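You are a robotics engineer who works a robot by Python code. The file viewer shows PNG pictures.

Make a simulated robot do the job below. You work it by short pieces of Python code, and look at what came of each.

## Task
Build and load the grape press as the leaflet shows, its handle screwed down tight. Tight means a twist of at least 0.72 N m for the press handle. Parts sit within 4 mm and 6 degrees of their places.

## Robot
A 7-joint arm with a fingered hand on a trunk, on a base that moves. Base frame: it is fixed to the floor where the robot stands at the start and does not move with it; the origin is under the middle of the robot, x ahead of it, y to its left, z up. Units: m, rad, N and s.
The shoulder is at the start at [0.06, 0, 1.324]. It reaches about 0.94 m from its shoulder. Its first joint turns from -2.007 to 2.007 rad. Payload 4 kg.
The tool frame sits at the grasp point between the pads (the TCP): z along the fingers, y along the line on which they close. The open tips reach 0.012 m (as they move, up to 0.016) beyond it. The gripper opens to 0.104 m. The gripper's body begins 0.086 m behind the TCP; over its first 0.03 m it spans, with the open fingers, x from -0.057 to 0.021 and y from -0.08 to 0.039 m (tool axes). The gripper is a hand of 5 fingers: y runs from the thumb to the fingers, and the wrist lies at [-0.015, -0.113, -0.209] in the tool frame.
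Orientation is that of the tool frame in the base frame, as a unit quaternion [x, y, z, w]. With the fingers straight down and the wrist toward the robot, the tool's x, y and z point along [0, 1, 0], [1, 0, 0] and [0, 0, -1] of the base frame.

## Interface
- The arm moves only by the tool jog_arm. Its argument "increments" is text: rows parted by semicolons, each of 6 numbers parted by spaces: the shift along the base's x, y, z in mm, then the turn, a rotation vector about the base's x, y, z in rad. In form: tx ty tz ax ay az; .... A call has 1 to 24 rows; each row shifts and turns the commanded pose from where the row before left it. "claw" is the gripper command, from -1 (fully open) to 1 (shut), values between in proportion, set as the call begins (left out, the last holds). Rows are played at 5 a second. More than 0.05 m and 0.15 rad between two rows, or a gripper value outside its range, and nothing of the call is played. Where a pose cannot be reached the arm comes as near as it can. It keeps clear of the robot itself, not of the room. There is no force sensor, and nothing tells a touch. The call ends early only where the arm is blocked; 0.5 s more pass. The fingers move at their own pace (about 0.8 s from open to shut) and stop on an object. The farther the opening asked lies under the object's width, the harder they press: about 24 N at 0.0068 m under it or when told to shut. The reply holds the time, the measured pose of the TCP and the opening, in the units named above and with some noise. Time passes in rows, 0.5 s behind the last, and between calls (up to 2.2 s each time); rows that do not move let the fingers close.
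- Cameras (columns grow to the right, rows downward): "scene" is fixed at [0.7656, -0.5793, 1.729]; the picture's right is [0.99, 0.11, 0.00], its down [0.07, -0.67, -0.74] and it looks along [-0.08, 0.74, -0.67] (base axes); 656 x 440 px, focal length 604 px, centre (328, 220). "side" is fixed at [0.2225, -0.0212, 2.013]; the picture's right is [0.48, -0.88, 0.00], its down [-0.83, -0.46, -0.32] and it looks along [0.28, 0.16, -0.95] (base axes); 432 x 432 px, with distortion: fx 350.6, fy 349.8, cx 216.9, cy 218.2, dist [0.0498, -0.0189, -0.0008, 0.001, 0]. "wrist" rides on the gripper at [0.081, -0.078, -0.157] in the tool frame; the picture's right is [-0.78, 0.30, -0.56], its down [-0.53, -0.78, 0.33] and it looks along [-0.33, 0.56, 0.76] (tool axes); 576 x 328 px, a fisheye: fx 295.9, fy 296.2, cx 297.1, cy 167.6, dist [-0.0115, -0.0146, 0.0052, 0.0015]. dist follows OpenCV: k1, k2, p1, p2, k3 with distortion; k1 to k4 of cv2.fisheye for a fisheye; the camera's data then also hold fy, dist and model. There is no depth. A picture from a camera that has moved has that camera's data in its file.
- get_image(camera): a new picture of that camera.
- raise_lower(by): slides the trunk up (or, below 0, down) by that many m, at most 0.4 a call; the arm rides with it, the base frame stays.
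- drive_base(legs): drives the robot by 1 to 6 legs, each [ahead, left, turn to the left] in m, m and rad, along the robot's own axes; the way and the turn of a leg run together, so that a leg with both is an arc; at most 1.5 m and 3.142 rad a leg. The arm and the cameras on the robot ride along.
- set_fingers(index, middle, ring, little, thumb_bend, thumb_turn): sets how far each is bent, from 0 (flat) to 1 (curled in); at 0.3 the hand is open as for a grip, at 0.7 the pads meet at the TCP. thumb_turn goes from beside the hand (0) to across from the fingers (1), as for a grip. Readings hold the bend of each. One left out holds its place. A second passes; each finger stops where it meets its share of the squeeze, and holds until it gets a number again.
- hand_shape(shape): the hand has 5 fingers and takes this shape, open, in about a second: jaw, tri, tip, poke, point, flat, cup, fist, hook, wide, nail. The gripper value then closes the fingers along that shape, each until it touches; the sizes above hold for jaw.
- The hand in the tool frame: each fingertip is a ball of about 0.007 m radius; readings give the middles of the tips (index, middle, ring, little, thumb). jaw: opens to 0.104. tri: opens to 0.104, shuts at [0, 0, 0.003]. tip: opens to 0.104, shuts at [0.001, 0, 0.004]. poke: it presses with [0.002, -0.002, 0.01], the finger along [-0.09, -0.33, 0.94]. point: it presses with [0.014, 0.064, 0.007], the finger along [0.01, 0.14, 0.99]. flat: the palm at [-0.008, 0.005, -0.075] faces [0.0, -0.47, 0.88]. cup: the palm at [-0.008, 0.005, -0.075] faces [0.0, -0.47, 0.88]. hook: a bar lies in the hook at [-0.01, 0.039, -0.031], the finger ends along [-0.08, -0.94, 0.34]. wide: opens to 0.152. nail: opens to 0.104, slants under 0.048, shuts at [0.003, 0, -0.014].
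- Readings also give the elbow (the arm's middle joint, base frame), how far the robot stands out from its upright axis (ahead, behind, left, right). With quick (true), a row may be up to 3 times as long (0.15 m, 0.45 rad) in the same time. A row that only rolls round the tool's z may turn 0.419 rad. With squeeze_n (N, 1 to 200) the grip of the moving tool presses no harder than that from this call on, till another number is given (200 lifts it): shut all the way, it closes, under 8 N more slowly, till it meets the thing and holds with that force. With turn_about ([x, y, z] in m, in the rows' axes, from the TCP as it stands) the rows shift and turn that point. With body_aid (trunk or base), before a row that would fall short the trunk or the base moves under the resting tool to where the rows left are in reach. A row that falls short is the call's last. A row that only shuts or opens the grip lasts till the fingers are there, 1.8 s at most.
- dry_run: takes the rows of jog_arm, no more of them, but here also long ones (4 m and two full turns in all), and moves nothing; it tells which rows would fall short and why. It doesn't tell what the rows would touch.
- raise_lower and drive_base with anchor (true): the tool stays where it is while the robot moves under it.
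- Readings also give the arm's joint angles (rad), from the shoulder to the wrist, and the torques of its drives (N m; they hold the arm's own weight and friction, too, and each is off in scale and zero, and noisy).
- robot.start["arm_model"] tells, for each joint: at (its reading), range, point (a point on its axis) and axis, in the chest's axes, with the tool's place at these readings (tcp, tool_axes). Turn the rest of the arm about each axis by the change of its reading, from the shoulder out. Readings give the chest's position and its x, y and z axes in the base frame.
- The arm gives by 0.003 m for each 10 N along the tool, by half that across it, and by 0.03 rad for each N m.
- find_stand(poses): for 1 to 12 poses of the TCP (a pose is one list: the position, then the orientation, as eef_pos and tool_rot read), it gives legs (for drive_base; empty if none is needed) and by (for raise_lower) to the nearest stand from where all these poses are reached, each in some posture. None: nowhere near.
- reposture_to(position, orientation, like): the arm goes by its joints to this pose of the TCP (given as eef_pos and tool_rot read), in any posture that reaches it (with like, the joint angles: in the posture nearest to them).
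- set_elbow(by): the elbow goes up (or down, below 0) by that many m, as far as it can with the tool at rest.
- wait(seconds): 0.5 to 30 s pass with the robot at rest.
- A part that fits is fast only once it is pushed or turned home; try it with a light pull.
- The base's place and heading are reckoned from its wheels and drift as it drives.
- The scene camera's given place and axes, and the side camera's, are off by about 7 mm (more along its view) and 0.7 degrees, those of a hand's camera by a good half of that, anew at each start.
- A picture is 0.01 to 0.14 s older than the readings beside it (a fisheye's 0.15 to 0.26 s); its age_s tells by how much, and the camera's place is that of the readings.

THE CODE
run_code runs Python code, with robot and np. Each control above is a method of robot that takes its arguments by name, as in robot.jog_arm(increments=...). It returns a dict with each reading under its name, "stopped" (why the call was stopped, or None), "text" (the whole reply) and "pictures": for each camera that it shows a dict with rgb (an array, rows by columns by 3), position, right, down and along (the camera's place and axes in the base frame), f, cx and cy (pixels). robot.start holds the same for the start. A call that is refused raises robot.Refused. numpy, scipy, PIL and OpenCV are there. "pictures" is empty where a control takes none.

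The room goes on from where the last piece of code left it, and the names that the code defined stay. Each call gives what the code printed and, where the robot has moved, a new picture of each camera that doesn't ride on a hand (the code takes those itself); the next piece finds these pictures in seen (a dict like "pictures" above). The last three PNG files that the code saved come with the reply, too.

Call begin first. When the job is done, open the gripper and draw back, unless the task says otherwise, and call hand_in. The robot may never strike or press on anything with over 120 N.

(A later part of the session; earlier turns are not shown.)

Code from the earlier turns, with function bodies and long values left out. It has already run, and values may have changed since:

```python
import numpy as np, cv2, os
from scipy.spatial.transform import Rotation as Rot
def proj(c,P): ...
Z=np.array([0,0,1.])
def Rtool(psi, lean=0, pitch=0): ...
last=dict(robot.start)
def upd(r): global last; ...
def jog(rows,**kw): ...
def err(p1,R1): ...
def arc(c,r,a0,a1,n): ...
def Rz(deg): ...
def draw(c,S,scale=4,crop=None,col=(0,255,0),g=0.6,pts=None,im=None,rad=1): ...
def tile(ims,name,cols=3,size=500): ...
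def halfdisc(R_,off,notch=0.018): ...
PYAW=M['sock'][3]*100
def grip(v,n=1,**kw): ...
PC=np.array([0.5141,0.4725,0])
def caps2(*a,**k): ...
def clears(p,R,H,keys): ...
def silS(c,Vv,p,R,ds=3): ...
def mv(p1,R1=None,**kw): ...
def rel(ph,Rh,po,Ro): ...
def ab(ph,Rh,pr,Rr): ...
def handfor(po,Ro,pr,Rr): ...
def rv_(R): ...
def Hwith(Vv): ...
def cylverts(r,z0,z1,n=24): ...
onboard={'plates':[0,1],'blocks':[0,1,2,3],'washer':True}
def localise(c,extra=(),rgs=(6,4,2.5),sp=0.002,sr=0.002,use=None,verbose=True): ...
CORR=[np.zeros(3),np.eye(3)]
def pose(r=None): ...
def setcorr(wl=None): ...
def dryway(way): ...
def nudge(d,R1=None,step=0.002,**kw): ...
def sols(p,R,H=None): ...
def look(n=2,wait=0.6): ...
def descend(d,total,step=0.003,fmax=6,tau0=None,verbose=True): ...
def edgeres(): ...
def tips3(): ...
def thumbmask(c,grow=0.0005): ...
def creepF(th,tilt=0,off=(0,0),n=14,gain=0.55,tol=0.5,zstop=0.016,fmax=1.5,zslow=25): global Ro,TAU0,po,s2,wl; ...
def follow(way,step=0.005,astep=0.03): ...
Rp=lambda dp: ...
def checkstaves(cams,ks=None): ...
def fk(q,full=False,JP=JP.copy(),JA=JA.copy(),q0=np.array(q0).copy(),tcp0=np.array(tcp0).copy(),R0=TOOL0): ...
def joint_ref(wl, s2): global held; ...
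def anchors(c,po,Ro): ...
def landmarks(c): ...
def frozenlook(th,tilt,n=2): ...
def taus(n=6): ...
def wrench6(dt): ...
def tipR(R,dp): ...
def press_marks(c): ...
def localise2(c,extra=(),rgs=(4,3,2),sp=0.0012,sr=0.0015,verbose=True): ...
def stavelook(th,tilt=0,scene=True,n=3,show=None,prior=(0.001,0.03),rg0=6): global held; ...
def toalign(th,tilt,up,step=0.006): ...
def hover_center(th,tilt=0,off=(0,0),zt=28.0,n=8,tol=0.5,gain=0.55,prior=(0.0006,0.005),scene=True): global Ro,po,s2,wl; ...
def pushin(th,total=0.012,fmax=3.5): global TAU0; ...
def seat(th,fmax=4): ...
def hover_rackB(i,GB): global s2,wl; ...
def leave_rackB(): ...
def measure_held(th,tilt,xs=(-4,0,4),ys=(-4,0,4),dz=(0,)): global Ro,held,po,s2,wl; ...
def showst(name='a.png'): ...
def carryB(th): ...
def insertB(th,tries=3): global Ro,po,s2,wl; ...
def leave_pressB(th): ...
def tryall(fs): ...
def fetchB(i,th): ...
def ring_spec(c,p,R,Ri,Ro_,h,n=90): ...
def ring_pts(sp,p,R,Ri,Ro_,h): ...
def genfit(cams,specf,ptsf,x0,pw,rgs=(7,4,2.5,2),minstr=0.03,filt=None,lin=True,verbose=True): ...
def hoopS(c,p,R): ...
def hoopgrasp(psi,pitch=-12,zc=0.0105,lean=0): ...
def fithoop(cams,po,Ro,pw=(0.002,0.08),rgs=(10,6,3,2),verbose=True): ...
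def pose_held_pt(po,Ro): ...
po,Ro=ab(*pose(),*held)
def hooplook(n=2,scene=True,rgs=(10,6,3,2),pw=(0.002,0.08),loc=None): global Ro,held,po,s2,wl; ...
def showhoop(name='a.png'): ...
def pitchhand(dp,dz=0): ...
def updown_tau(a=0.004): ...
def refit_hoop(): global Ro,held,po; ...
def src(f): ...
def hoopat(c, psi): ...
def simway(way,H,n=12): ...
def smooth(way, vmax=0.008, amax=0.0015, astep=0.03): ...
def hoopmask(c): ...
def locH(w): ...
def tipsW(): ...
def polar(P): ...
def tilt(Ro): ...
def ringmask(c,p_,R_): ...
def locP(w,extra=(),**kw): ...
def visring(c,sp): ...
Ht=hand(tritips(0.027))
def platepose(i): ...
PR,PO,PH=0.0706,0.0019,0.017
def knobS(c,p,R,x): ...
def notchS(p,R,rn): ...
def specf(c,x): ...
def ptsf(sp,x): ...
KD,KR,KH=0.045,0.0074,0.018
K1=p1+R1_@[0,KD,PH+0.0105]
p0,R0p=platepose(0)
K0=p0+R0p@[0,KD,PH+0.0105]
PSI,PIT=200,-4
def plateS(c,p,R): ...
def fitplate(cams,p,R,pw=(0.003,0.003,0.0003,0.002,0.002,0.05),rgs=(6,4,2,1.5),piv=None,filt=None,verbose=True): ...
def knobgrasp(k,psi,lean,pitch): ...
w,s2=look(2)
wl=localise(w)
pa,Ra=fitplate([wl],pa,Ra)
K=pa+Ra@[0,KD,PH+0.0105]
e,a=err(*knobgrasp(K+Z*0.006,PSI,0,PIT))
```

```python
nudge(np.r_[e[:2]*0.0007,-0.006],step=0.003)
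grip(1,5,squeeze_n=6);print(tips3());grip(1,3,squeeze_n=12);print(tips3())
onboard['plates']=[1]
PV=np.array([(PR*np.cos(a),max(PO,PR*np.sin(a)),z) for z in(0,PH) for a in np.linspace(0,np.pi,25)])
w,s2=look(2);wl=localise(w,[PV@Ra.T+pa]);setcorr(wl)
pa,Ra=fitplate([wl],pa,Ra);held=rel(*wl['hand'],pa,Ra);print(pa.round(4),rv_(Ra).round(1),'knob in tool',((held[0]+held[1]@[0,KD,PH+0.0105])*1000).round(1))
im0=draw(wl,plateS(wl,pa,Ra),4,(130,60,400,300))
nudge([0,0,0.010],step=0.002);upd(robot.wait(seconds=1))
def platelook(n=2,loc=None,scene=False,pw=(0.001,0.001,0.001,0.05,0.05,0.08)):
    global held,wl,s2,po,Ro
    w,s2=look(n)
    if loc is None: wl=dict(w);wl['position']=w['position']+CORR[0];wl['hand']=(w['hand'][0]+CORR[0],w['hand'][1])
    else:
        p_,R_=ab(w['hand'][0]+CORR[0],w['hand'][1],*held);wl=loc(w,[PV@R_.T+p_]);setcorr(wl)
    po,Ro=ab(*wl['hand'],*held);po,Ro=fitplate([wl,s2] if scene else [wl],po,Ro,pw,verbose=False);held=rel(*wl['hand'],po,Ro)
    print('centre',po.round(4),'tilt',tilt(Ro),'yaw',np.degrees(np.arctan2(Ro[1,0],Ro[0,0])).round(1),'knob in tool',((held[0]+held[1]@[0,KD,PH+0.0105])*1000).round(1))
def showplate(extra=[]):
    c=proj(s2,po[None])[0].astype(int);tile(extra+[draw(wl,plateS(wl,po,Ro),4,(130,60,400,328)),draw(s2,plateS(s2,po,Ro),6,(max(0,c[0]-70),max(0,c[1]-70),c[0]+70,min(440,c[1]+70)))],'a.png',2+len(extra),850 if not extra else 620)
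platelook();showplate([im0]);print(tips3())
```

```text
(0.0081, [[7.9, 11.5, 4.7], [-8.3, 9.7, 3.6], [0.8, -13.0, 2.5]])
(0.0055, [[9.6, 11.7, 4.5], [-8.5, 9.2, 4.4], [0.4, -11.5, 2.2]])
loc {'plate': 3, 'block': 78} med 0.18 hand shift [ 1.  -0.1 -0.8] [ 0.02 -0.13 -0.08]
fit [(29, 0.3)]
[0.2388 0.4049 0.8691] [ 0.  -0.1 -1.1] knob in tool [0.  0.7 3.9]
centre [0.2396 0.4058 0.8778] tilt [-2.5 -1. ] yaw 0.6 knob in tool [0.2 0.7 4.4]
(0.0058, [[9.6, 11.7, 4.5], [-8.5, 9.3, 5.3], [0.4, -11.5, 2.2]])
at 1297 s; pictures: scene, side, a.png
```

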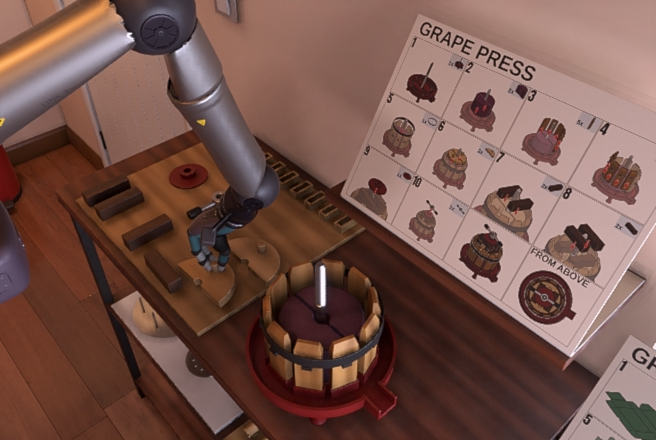

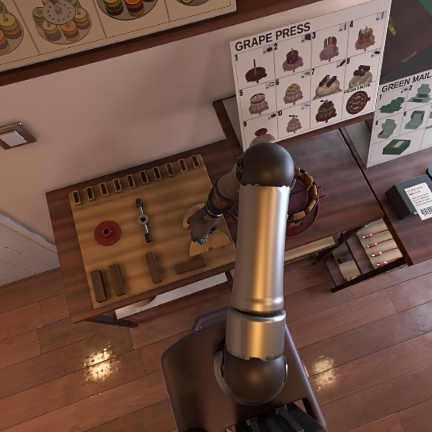

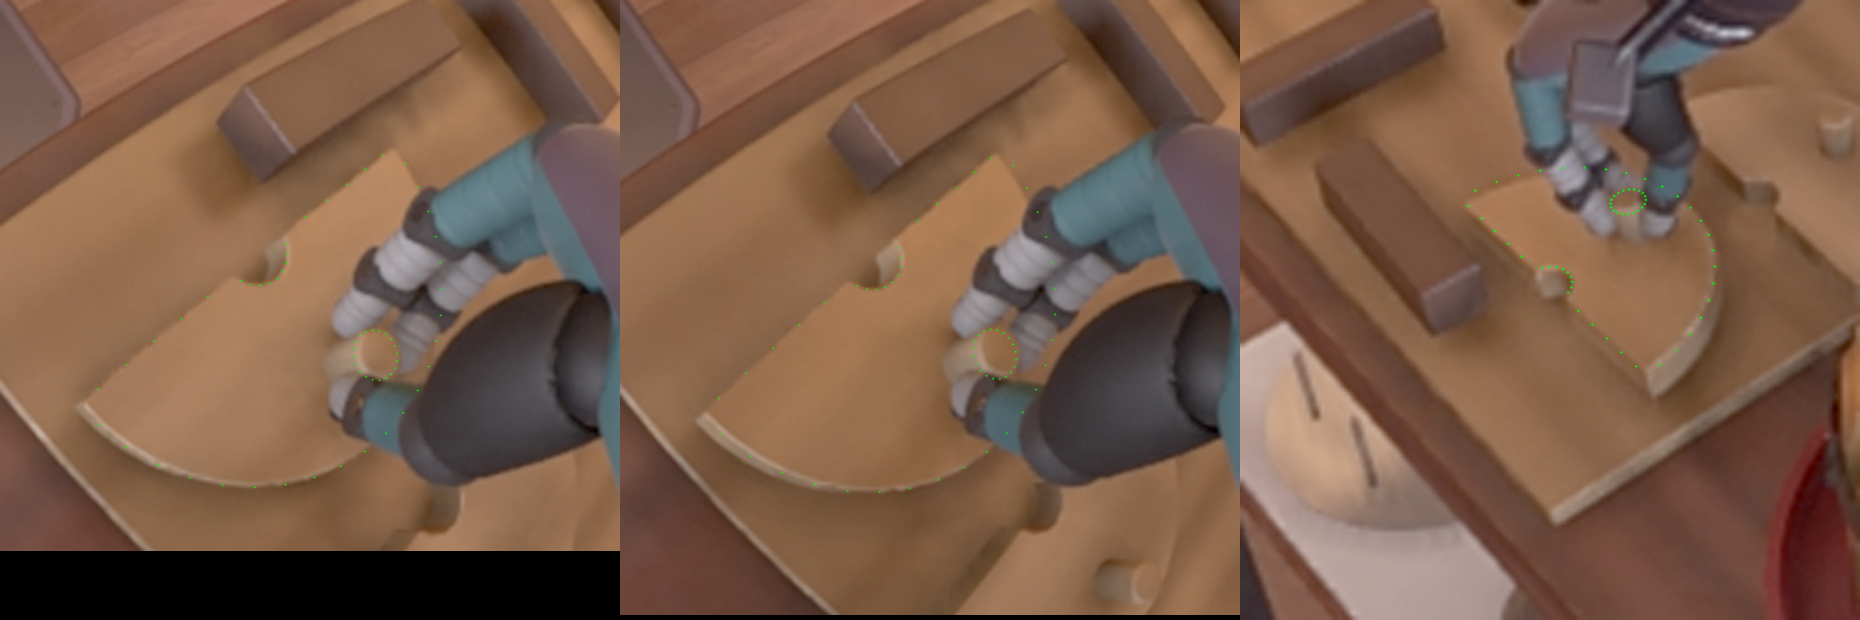

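```python
jog(smooth([(pose()[0]+Z*0.03,pose()[1])],0.006,0.0015));upd(robot.wait(seconds=1.5))
platelook(scene=True);showplate()
PVd=np.vstack([PV]+[[(x,PO,z) for x in np.r_[np.linspace(-0.07,-0.011,10),np.linspace(0.011,0.07,10)]] for z in (0,PH)])
Hp=Hwith(PVd)
def objway(L): return [handfor(np.array(p,float),R,*held) for p,R in L]
RF=Rz(PYAW)
way=objway([([0.25,0.43,1.0],RF),([0.33,0.46,1.14],RF),([PC[0],PC[1]+0.004,1.14],RF),([PC[0],PC[1]+0.003,1.05],RF),([PC[0],PC[1],0.997],RF)])
print(PYAW,dryway(way));simway(way,Hp)
way2=objway([([0.25,0.43,1.0],RF),([0.33,0.47,1.065],RF),([0.40,PC[1]+0.014,1.065],RF),([PC[0],PC[1]+0.014,1.065],RF),([PC[0],PC[1]+0.003,1.05],RF),([PC[0],PC[1],0.997],RF)])
print(dryway(way2));simway(way2,Hp)
```

```text
centre [0.2407 0.4065 0.908 ] tilt [-4.8 -0.7] yaw -0.8 knob in tool [-0.2  1.4  5. ]
0.3148544866418099 (True, 'every row is in reach\n')
[ 1.02  1.37  1.12  1.62 -0.63  1.11 -1.77] 0.0 low
[ 1.06  1.1   1.14  1.41 -0.35  1.44 -1.93] 0.072 upshelf
[ 1.    1.23  0.92  0.8  -0.36  1.83 -2.29] 0.025 spindle
[ 1.01  1.38  0.94  0.82 -0.47  1.71 -2.32] 0.004 spindle
[ 1.01  1.48  0.96  0.8  -0.55  1.66 -2.34] -0.001 cakeA
(True, 'every row is in reach\n')
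[ 1.02  1.37  1.12  1.62 -0.63  1.11 -1.77] 0.0 low
[ 1.02  1.26  1.11  1.38 -0.48  1.36 -1.93] 0.037 staves
[ 1.01  1.29  1.04  1.15 -0.46  1.51 -2.08] 0.027 staves
[ 0.97  1.37  0.93  0.76 -0.45  1.75 -2.32] 0.008 spindle
[ 1.01  1.38  0.95  0.82 -0.48  1.71 -2.32] 0.004 spindle
[ 1.01  1.48  0.96  0.8  -0.55  1.66 -2.34] -0.001 cakeA
at 1301 s; pictures: scene, side, a.png
```

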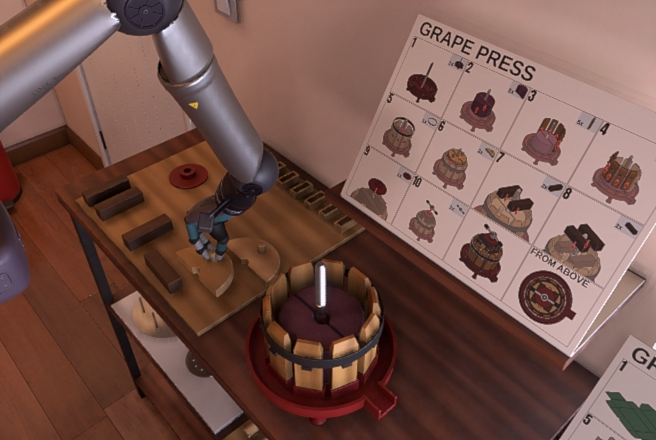

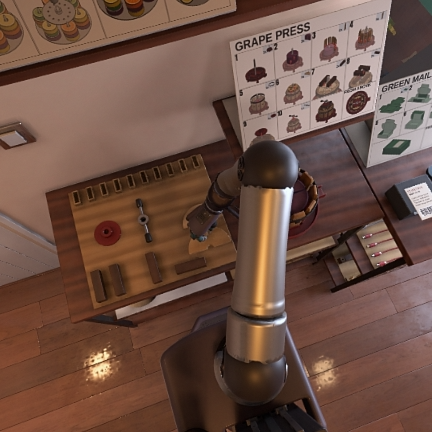

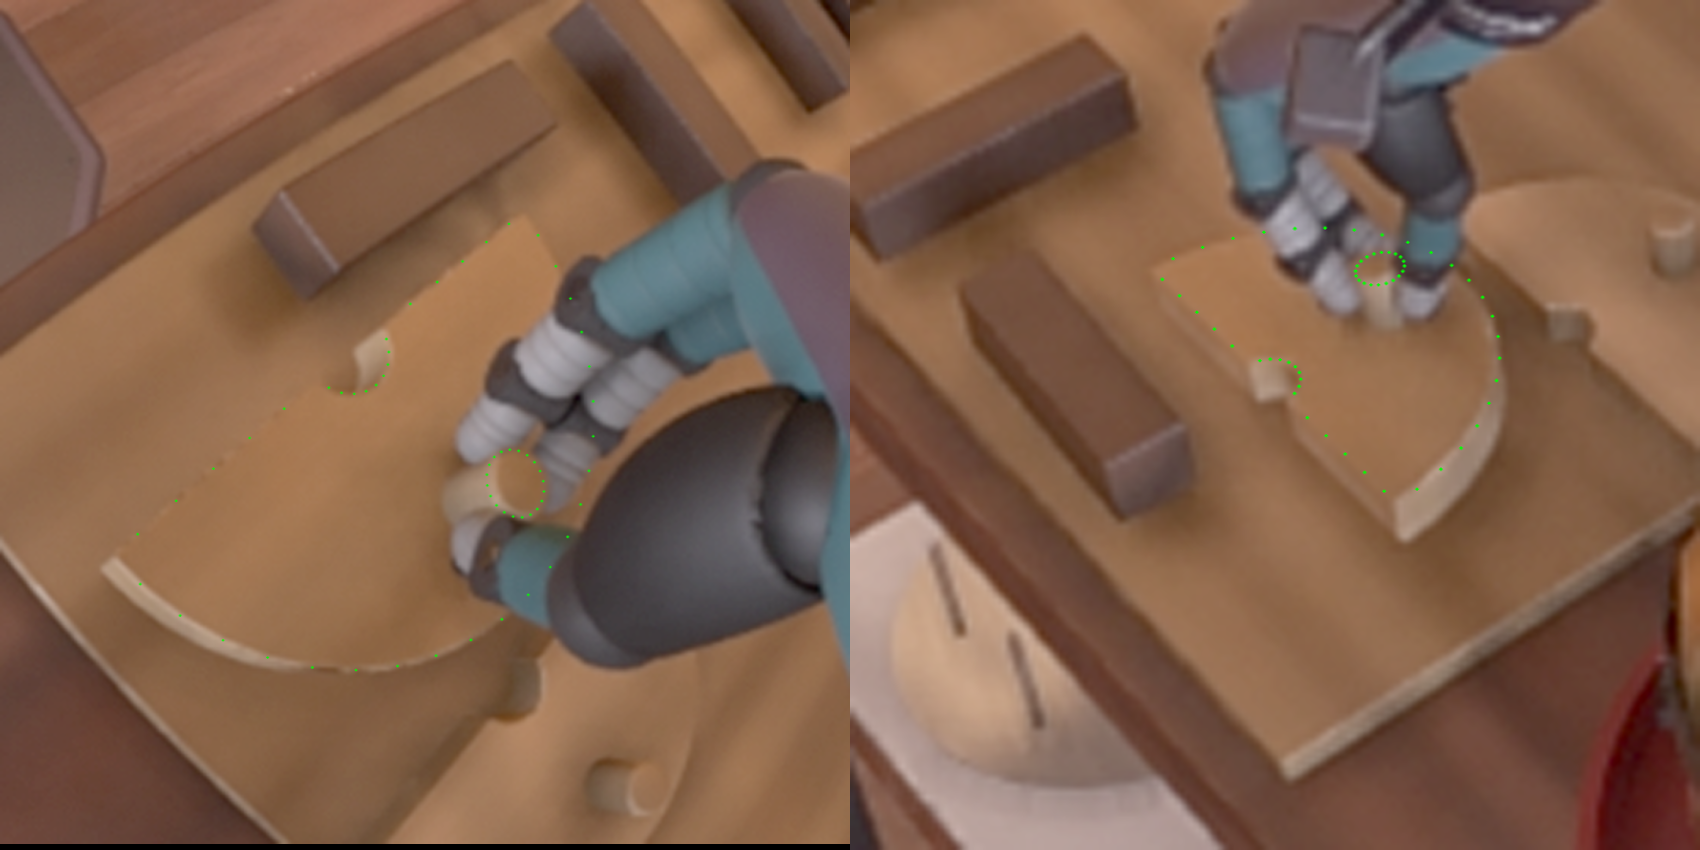

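```python
ims=[]
for i in range(3):
    platelook(n=1,scene=True);ims.append(draw(wl,plateS(wl,po,Ro),4,(130,100,340,300)));print(tips3());upd(robot.wait(seconds=1))
tile(ims,'a.png',3,620)
```

```text
centre [0.2404 0.4068 0.9074] tilt [-4.9 -1. ] yaw -0.6 knob in tool [-0.5  1.9  5.4]
(0.0063, [[9.1, 9.7, 3.8], [-8.7, 8.2, 3.7], [0.4, -11.5, 2.2]])
centre [0.2402 0.4068 0.9073] tilt [-5.  -0.7] yaw -0.4 knob in tool [-0.8  2.2  5.6]
(0.0063, [[9.1, 9.7, 3.8], [-8.7, 8.2, 3.7], [0.4, -11.5, 2.2]])
centre [0.2402 0.4068 0.9073] tilt [-4.9 -0.7] yaw -0.5 knob in tool [-0.7  2.1  5.7]
(0.0063, [[9.1, 9.7, 3.8], [-8.7, 8.2, 3.7], [0.4, -11.5, 2.2]])
at 1306 s; pictures: scene, side, a.png
```

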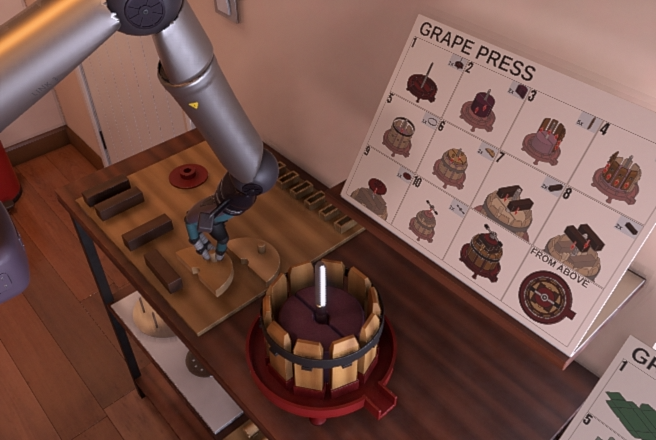

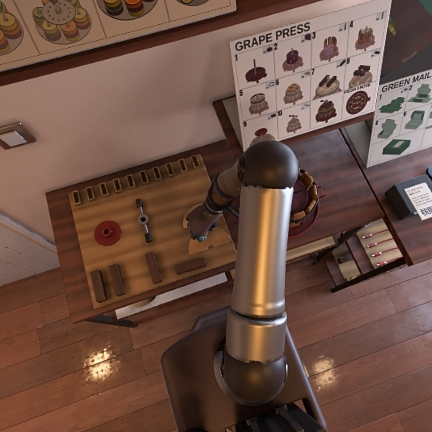

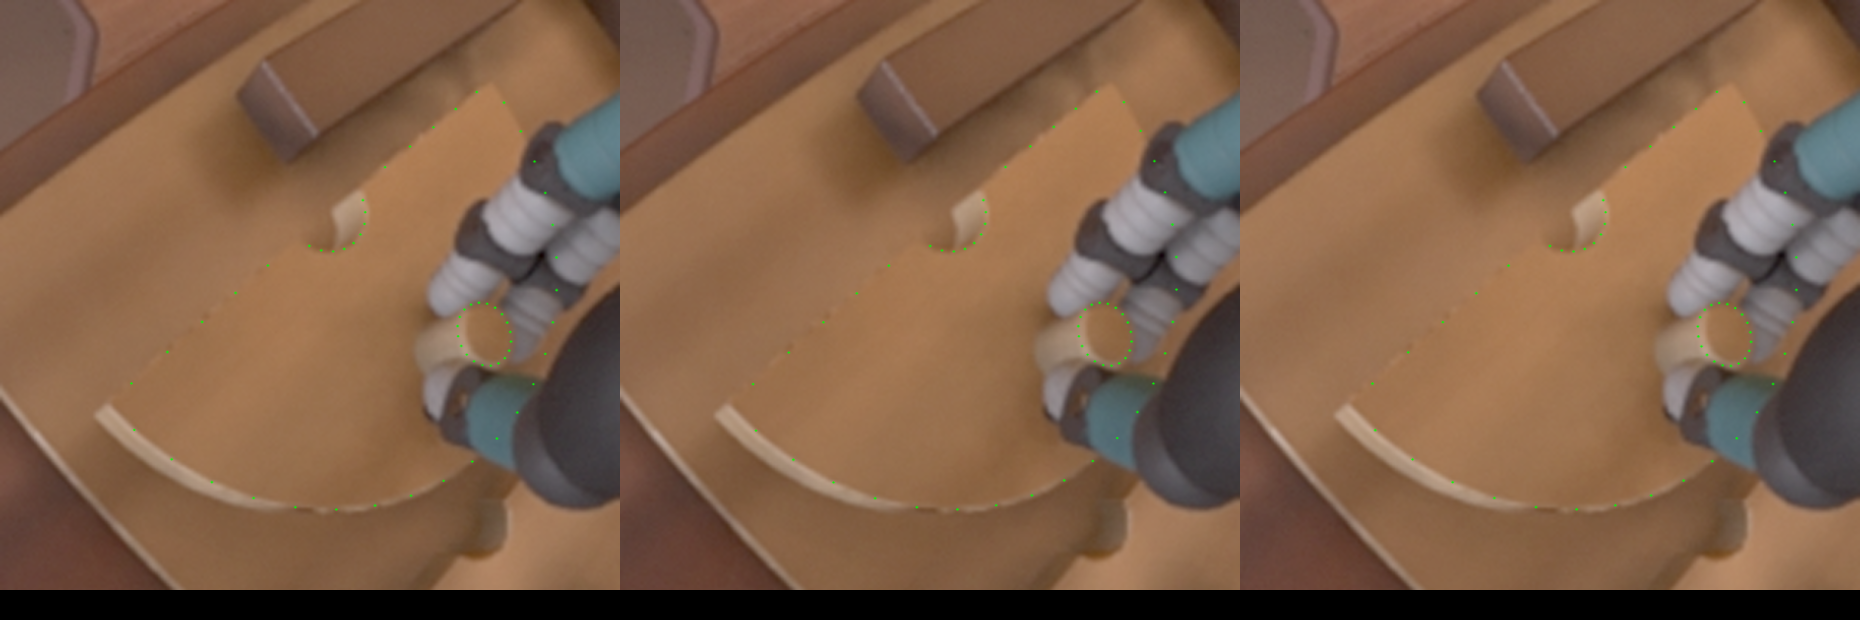

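```python
def objR(yaw,keep=0.0):
    # wanted object orientation: level, with a share 'keep' of its present tilt
    p_,R_=ab(*pose(),*held);n=R_[:,2];ax=np.cross(Z,n);return Rot.from_rotvec(ax*keep).as_matrix()@Rz(yaw)
RF=objR(PYAW,0.5)
way2=objway([([0.25,0.43,0.99],RF),([0.31,0.46,1.065],RF),([0.37,PC[1]+0.010,1.068],RF)])
print(dryway(way2));simway(way2,Hp)
r=jog(smooth(way2,0.012,0.002));print(r['stopped'])
platelook(scene=True,loc=locP);showplate();print(tips3(),np.round(last['joint angles'],2))
```

```text
(True, 'every row is in reach\n')
[ 1.    1.36  1.09  1.64 -0.66  1.08 -1.74] -0.001 low
[ 1.02  1.22  1.11  1.48 -0.5   1.29 -1.87] 0.054 staves
[ 1.01  1.25  1.06  1.28 -0.47  1.42 -2.  ] 0.033 staves
None
loc {'seated': (29, 0.54), 'rim': (28, 0.11), 'block': (68, 0.13)} hand shift [ 0.8 -0.4 -1.3]
centre [0.3695 0.482  1.0677] tilt [-1.2 -1.6] yaw -0.7 knob in tool [-0.6  1.1  4.5]
(0.0061, [[9.1, 9.7, 3.8], [-9.3, 7.9, 4.3], [-0.2, -12.5, 2.8]]) [ 0.53  0.95  0.12  1.28  0.34  1.38 -2.52]
at 1313 s; pictures: scene, side, a.png
```

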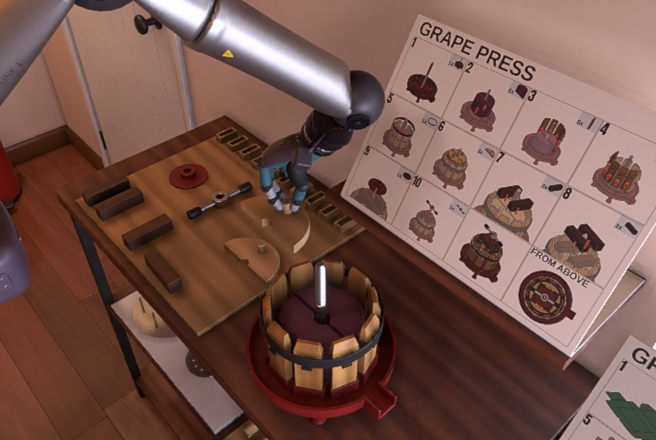

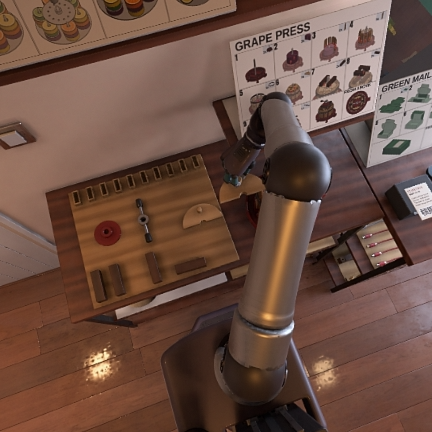

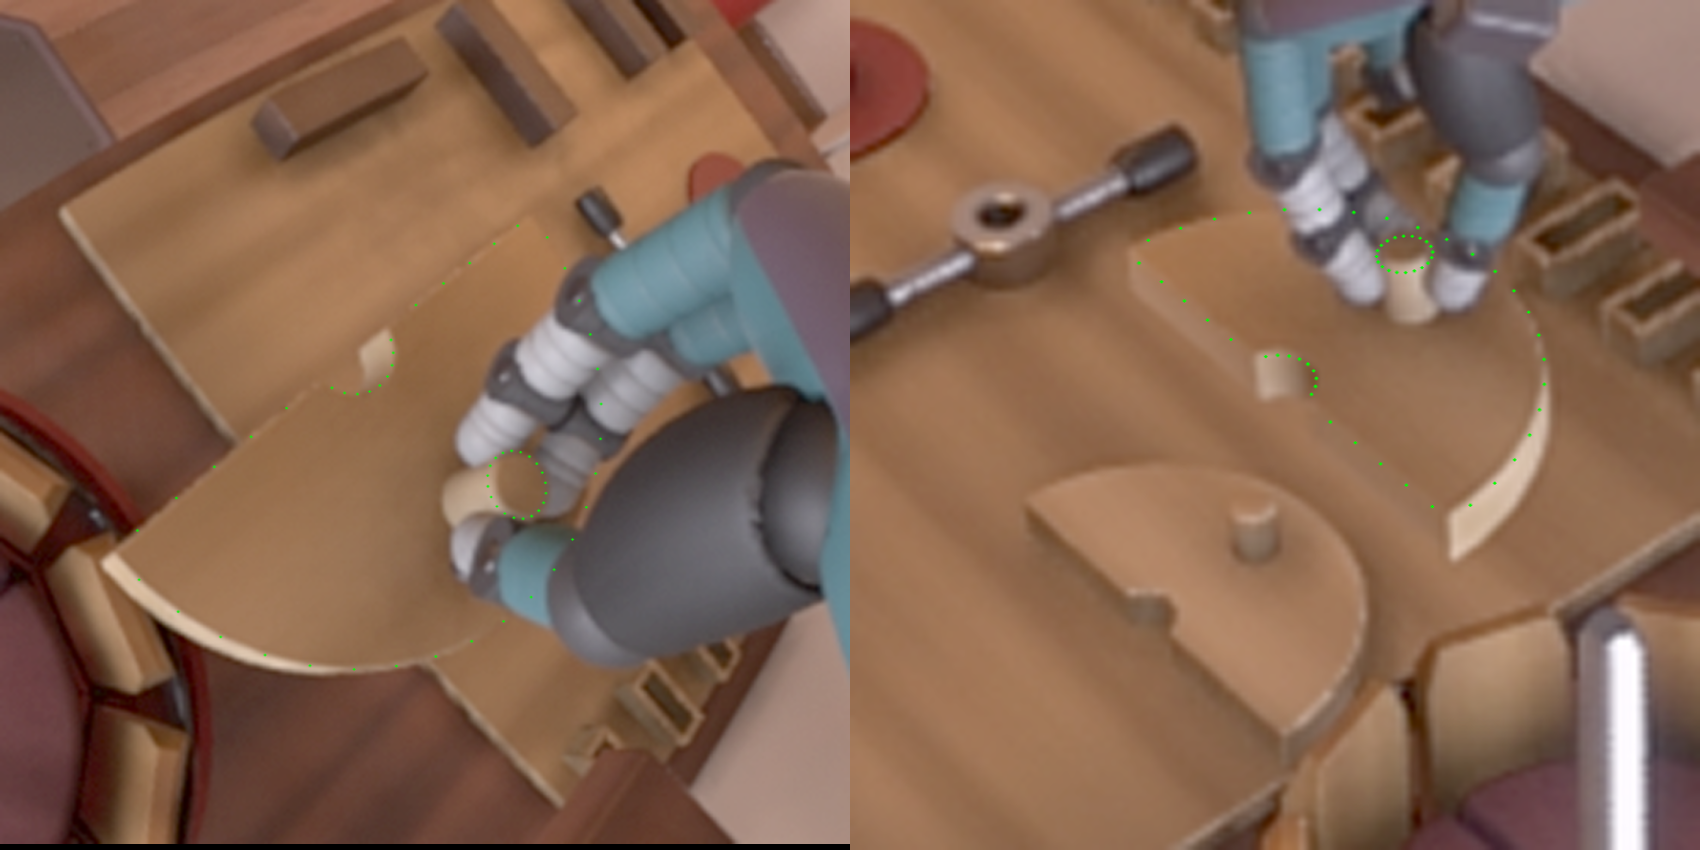

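```python
RF=objR(PYAW,0.3)
way=objway([([0.40,PC[1]+0.015,1.062],RF),([PC[0],PC[1]+0.015,1.058],RF),([PC[0],PC[1]+0.004,1.052],RF),([PC[0],PC[1],0.997],RF)])
print(dryway(way));simway(way,Hp)
for a,b in way: print(clears(a,b,Hp,['shelf','leaflet','spindle','staves']))
ok,t=dryway(way)
if ok:
    r=jog(smooth(way[:2],0.010,0.002));print(r['stopped'])
    platelook(scene=True,loc=locP);showplate();print(tips3(),np.round(last['joint angles'],2))
```

```text
(True, 'every row is in reach\n')
[ 0.98  1.28  1.02  1.15 -0.47  1.51 -2.08] 0.025 staves
[ 0.95  1.37  0.92  0.76 -0.47  1.74 -2.32] 0.008 spindle
[ 0.99  1.36  0.93  0.83 -0.48  1.71 -2.32] 0.003 spindle
[ 1.    1.46  0.95  0.81 -0.56  1.65 -2.34] -0.002 cakeA
{'shelf': 33.3, 'leaflet': 35.5, 'spindle': 37.8, 'staves': 25.2}
{'shelf': 30.4, 'leaflet': 34.2, 'spindle': 10.4, 'staves': 18.2}
{'shelf': 35.9, 'leaflet': 40.8, 'spindle': 2.7, 'staves': 13.0}
{'shelf': 31.4, 'leaflet': 31.0, 'spindle': 1.7, 'staves': 4.2}
None
loc {'block': (64, 0.16), 'plate': (2, 0.42), 'seated': (64, 0.42), 'shelf': (5, 0.14), 'rim': (44, 0.16)} hand shift [ 0.2 -0.   0.2]
centre [0.515  0.4875 1.0591] tilt [-1.4 -0.1] yaw 0.7 knob in tool [-0.9  0.9  4.9]
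(0.0061, [[7.9, 10.0, 4.1], [-9.3, 7.9, 4.3], [-1.3, -12.3, 3.0]]) [ 0.69  1.21  0.08  0.79  0.25  1.7  -2.62]
at 1318 s; pictures: scene, side, a.png
```

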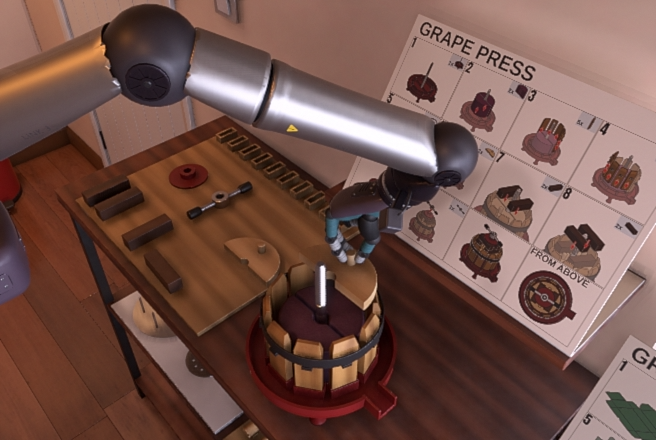

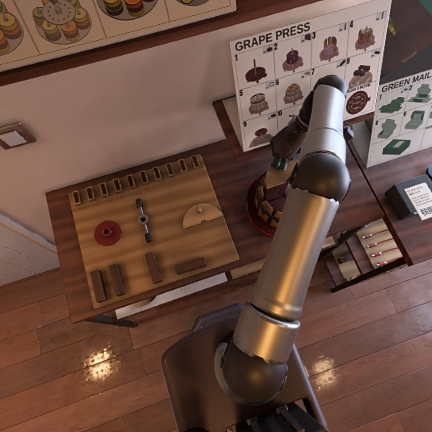

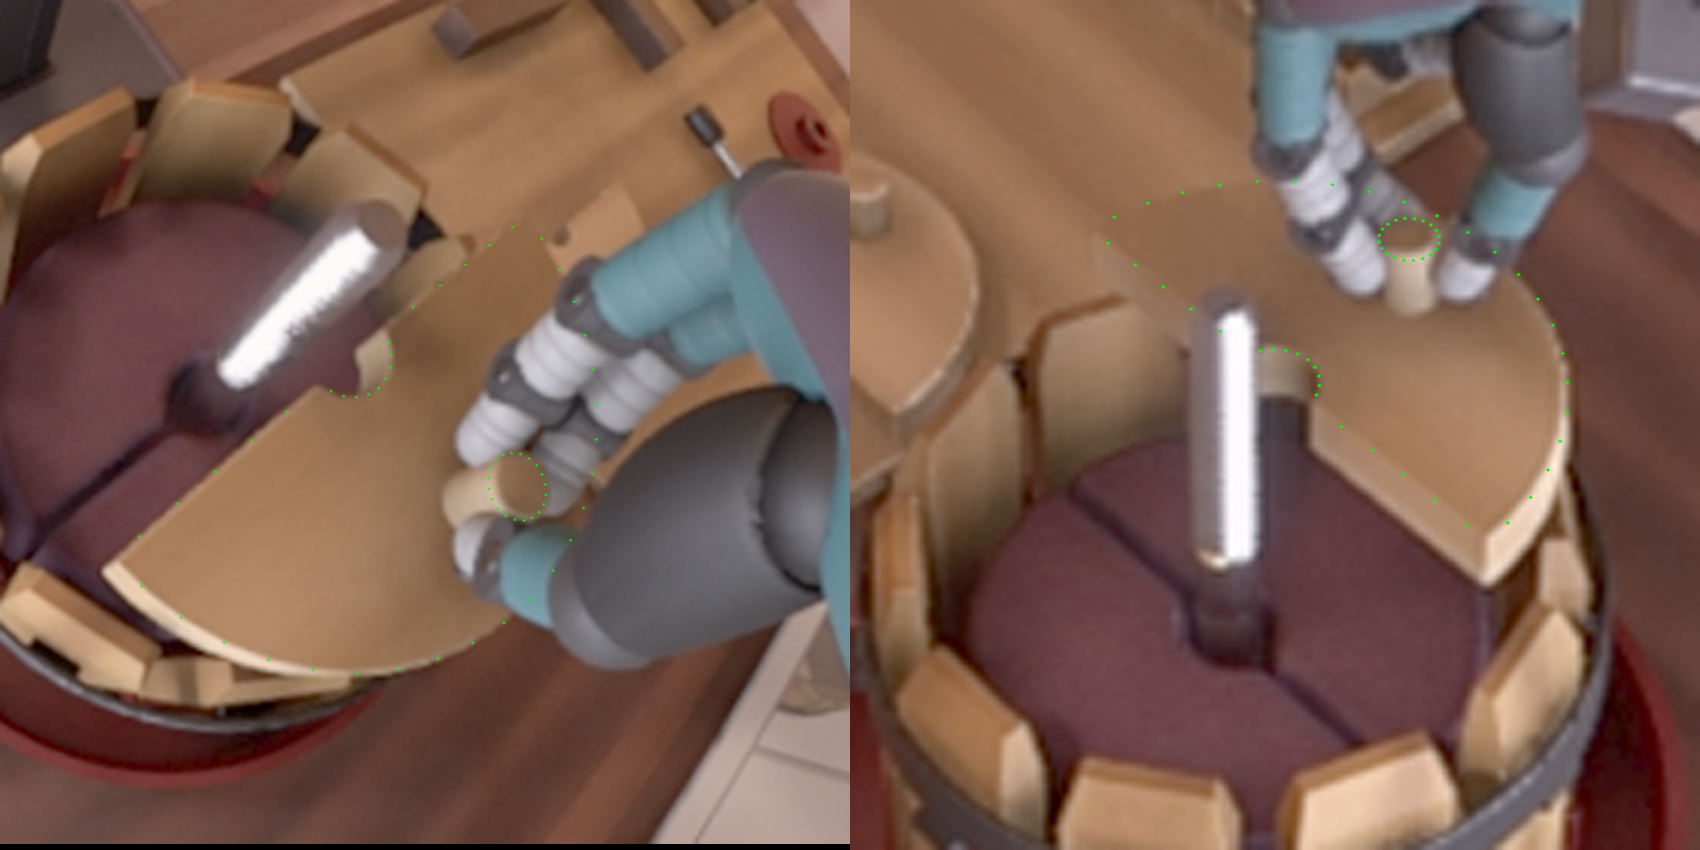

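```python
RF=Rz(PYAW)
jog(smooth(objway([([PC[0],PC[1]+0.0015,1.050],RF),([PC[0],PC[1]+0.001,1.044],RF)]),0.004,0.001))
platelook(scene=True,loc=locP)
SPZ=1.114
def spS(c): return np.vstack([arc([PC[0],PC[1],SPZ],0.0078,0,340,18),silS(c,cylverts(0.0078,1.02,SPZ),np.array([PC[0],PC[1],0]),np.eye(3),5)])
tile([draw(wl,np.vstack([plateS(wl,po,Ro),spS(wl)]),4,(130,60,400,328)),draw(s2,np.vstack([plateS(s2,po,Ro),spS(s2)]),6,(250,220,400,370))],'a.png',2,850)
```

```text
loc {'block': (67, 0.17), 'plate': (1, 0.5), 'seated': (67, 0.4), 'shelf': (4, 0.05), 'rim': (41, 0.1)} hand shift [0.8 0.6 0. ]
centre [0.5139 0.4726 1.0451] tilt [0.7 1.3] yaw 0.0 knob in tool [-0.5  0.4  5.5]
at 1320 s; pictures: scene, side, a.png
```

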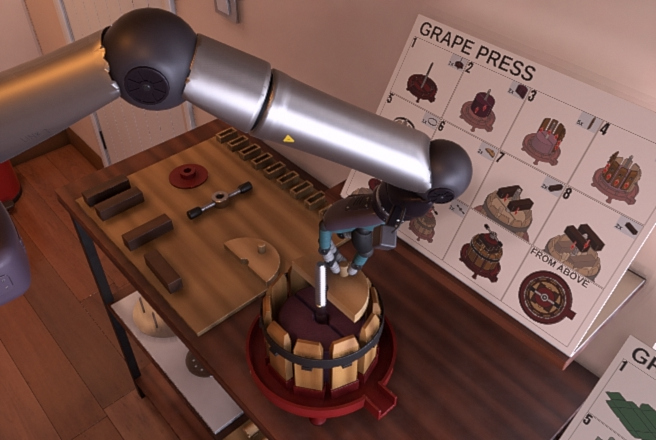

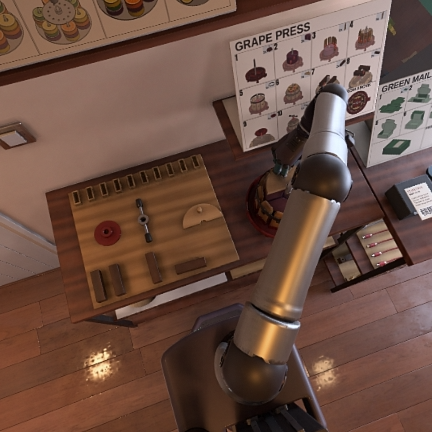

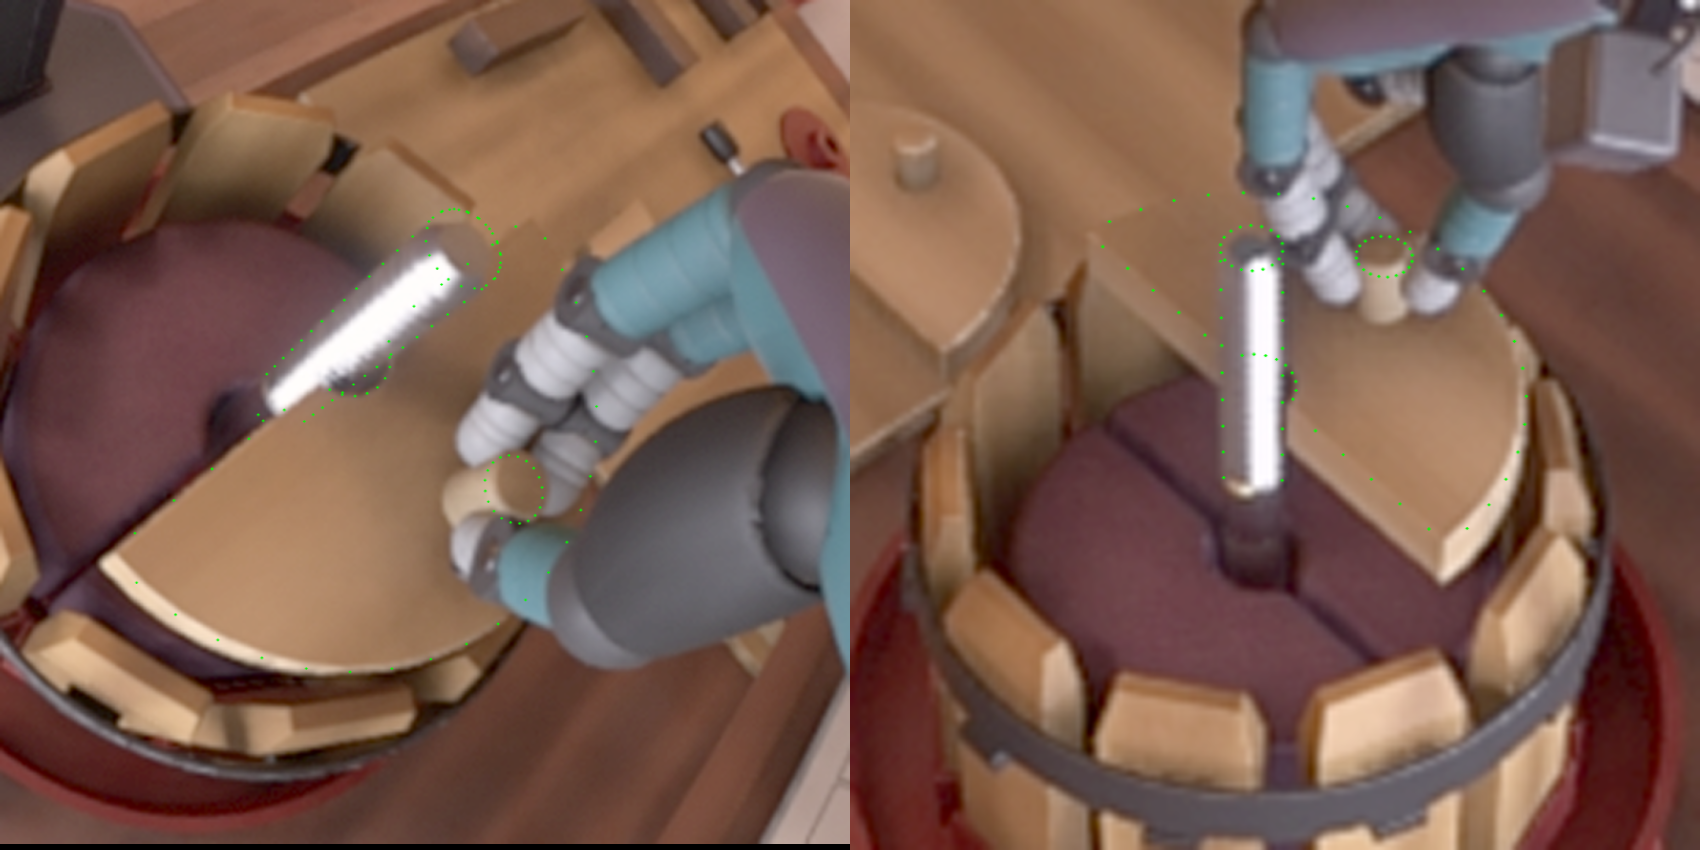

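```python
p,R=pose();jog(smooth([(p+[0,0.0004,-0.018],R)],0.004,0.0015))
platelook(scene=True,loc=locP)
p,R=pose();e=np.r_[(PC[:2]+[0,0.0005]-po[:2])*0.6,1.008-po[2]];jog(smooth([(p+e,R)],0.004,0.0015))
platelook(scene=True,loc=locP)
tile([draw(wl,np.vstack([plateS(wl,po,Ro),spS(wl)]),4,(130,60,400,328)),draw(s2,np.vstack([plateS(s2,po,Ro),spS(s2)]),6,(250,220,400,370))],'a.png',2,850)
```

```text
loc {'block': (69, 0.26), 'plate': (1, 0.62), 'seated': (66, 0.51), 'shelf': (2, 0.15), 'rim': (38, 0.18)} hand shift [ 0.9 -1.1  0.9]
centre [0.5154 0.4722 1.0288] tilt [0.7 2.3] yaw 0.3 knob in tool [-0.4  0.   5.3]
loc {'seated': (83, 0.58), 'plate': (1, 0.51), 'rim': (30, 0.19), 'block': (70, 0.2)} hand shift [ 1.6 -0.2 -0.6]
centre [0.5145 0.4731 1.0062] tilt [0.4 1.5] yaw 1.1 knob in tool [-0.6  0.5  5.4]
at 1325 s; pictures: scene, side, a.png
```

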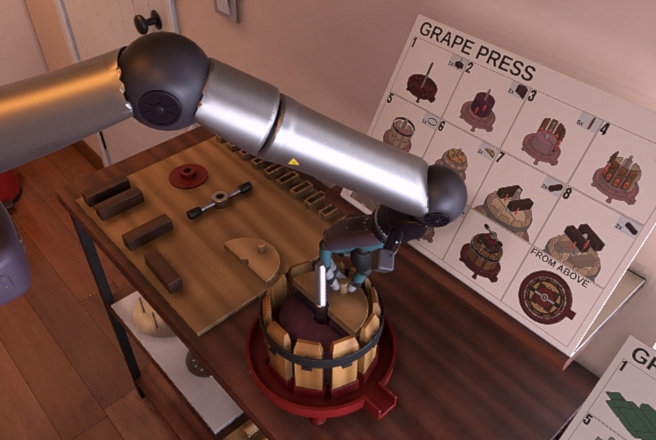

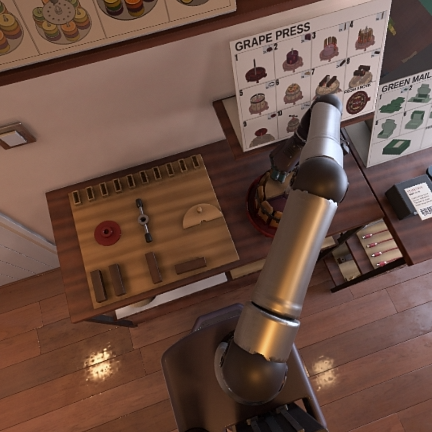

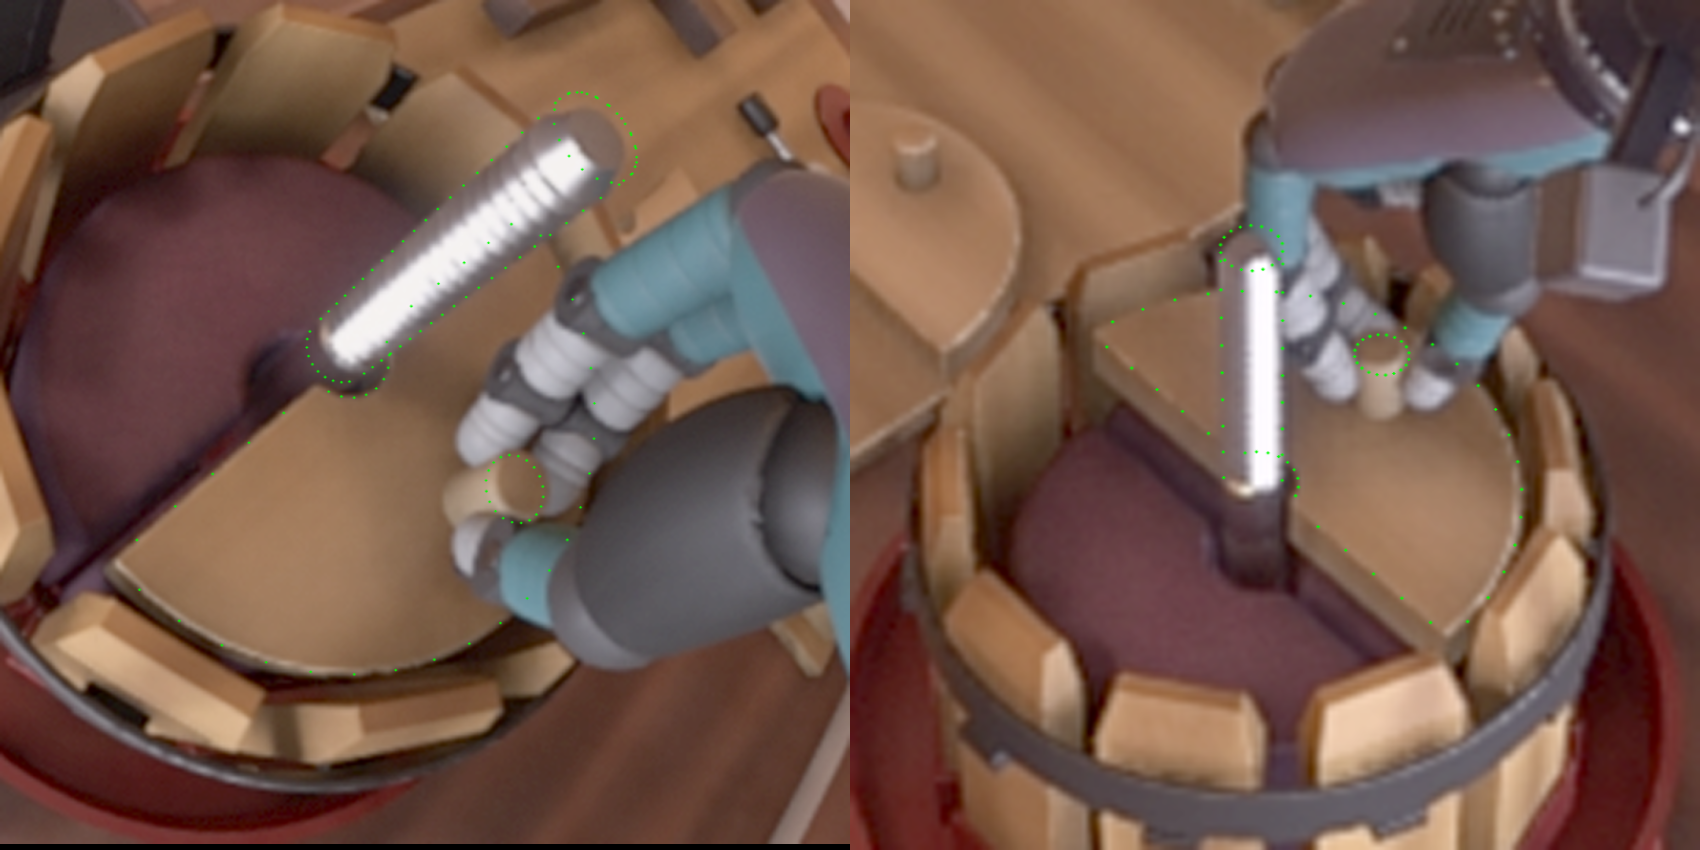

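```python
tau0,sd=taus(3)
nudge([0,0,-0.004],step=0.002)
descend((0,0,-1),0.009,0.0015,2.8,tau0)
platelook(scene=True,loc=locP)
tile([draw(wl,np.vstack([plateS(wl,po,Ro)]),4,(130,60,400,328)),draw(s2,np.vstack([plateS(s2,po,Ro)]),6,(250,220,400,370))],'a.png',2,850);print(tips3())
```

```text
[(np.float64(0.4), [-0.1, -0.0, 0.6]), (np.float64(1.7), [0.2, -0.2, -0.1]), (np.float64(3.5), [0.1, 0.0, -0.3]), (np.float64(4.3), [0.1, 0.1, -0.2]), (np.float64(5.7), [-0.0, -0.0, 0.4]), (np.float64(6.0), [0.6, 0.2, 4.4])]
loc {'seated': (77, 0.57), 'plate': (1, 0.45), 'rim': (27, 0.19), 'block': (71, 0.23)} hand shift [ 1.3 -0.6  0.4]
centre [0.5147 0.4734 0.9952] tilt [-0.4  1.1] yaw 1.5 knob in tool [-0.5  0.8  5.2]
(0.0061, [[9.0, 10.7, 4.1], [-8.8, 8.9, 3.8], [0.6, -12.1, 2.7]])
at 1332 s; pictures: scene, side, a.png
```

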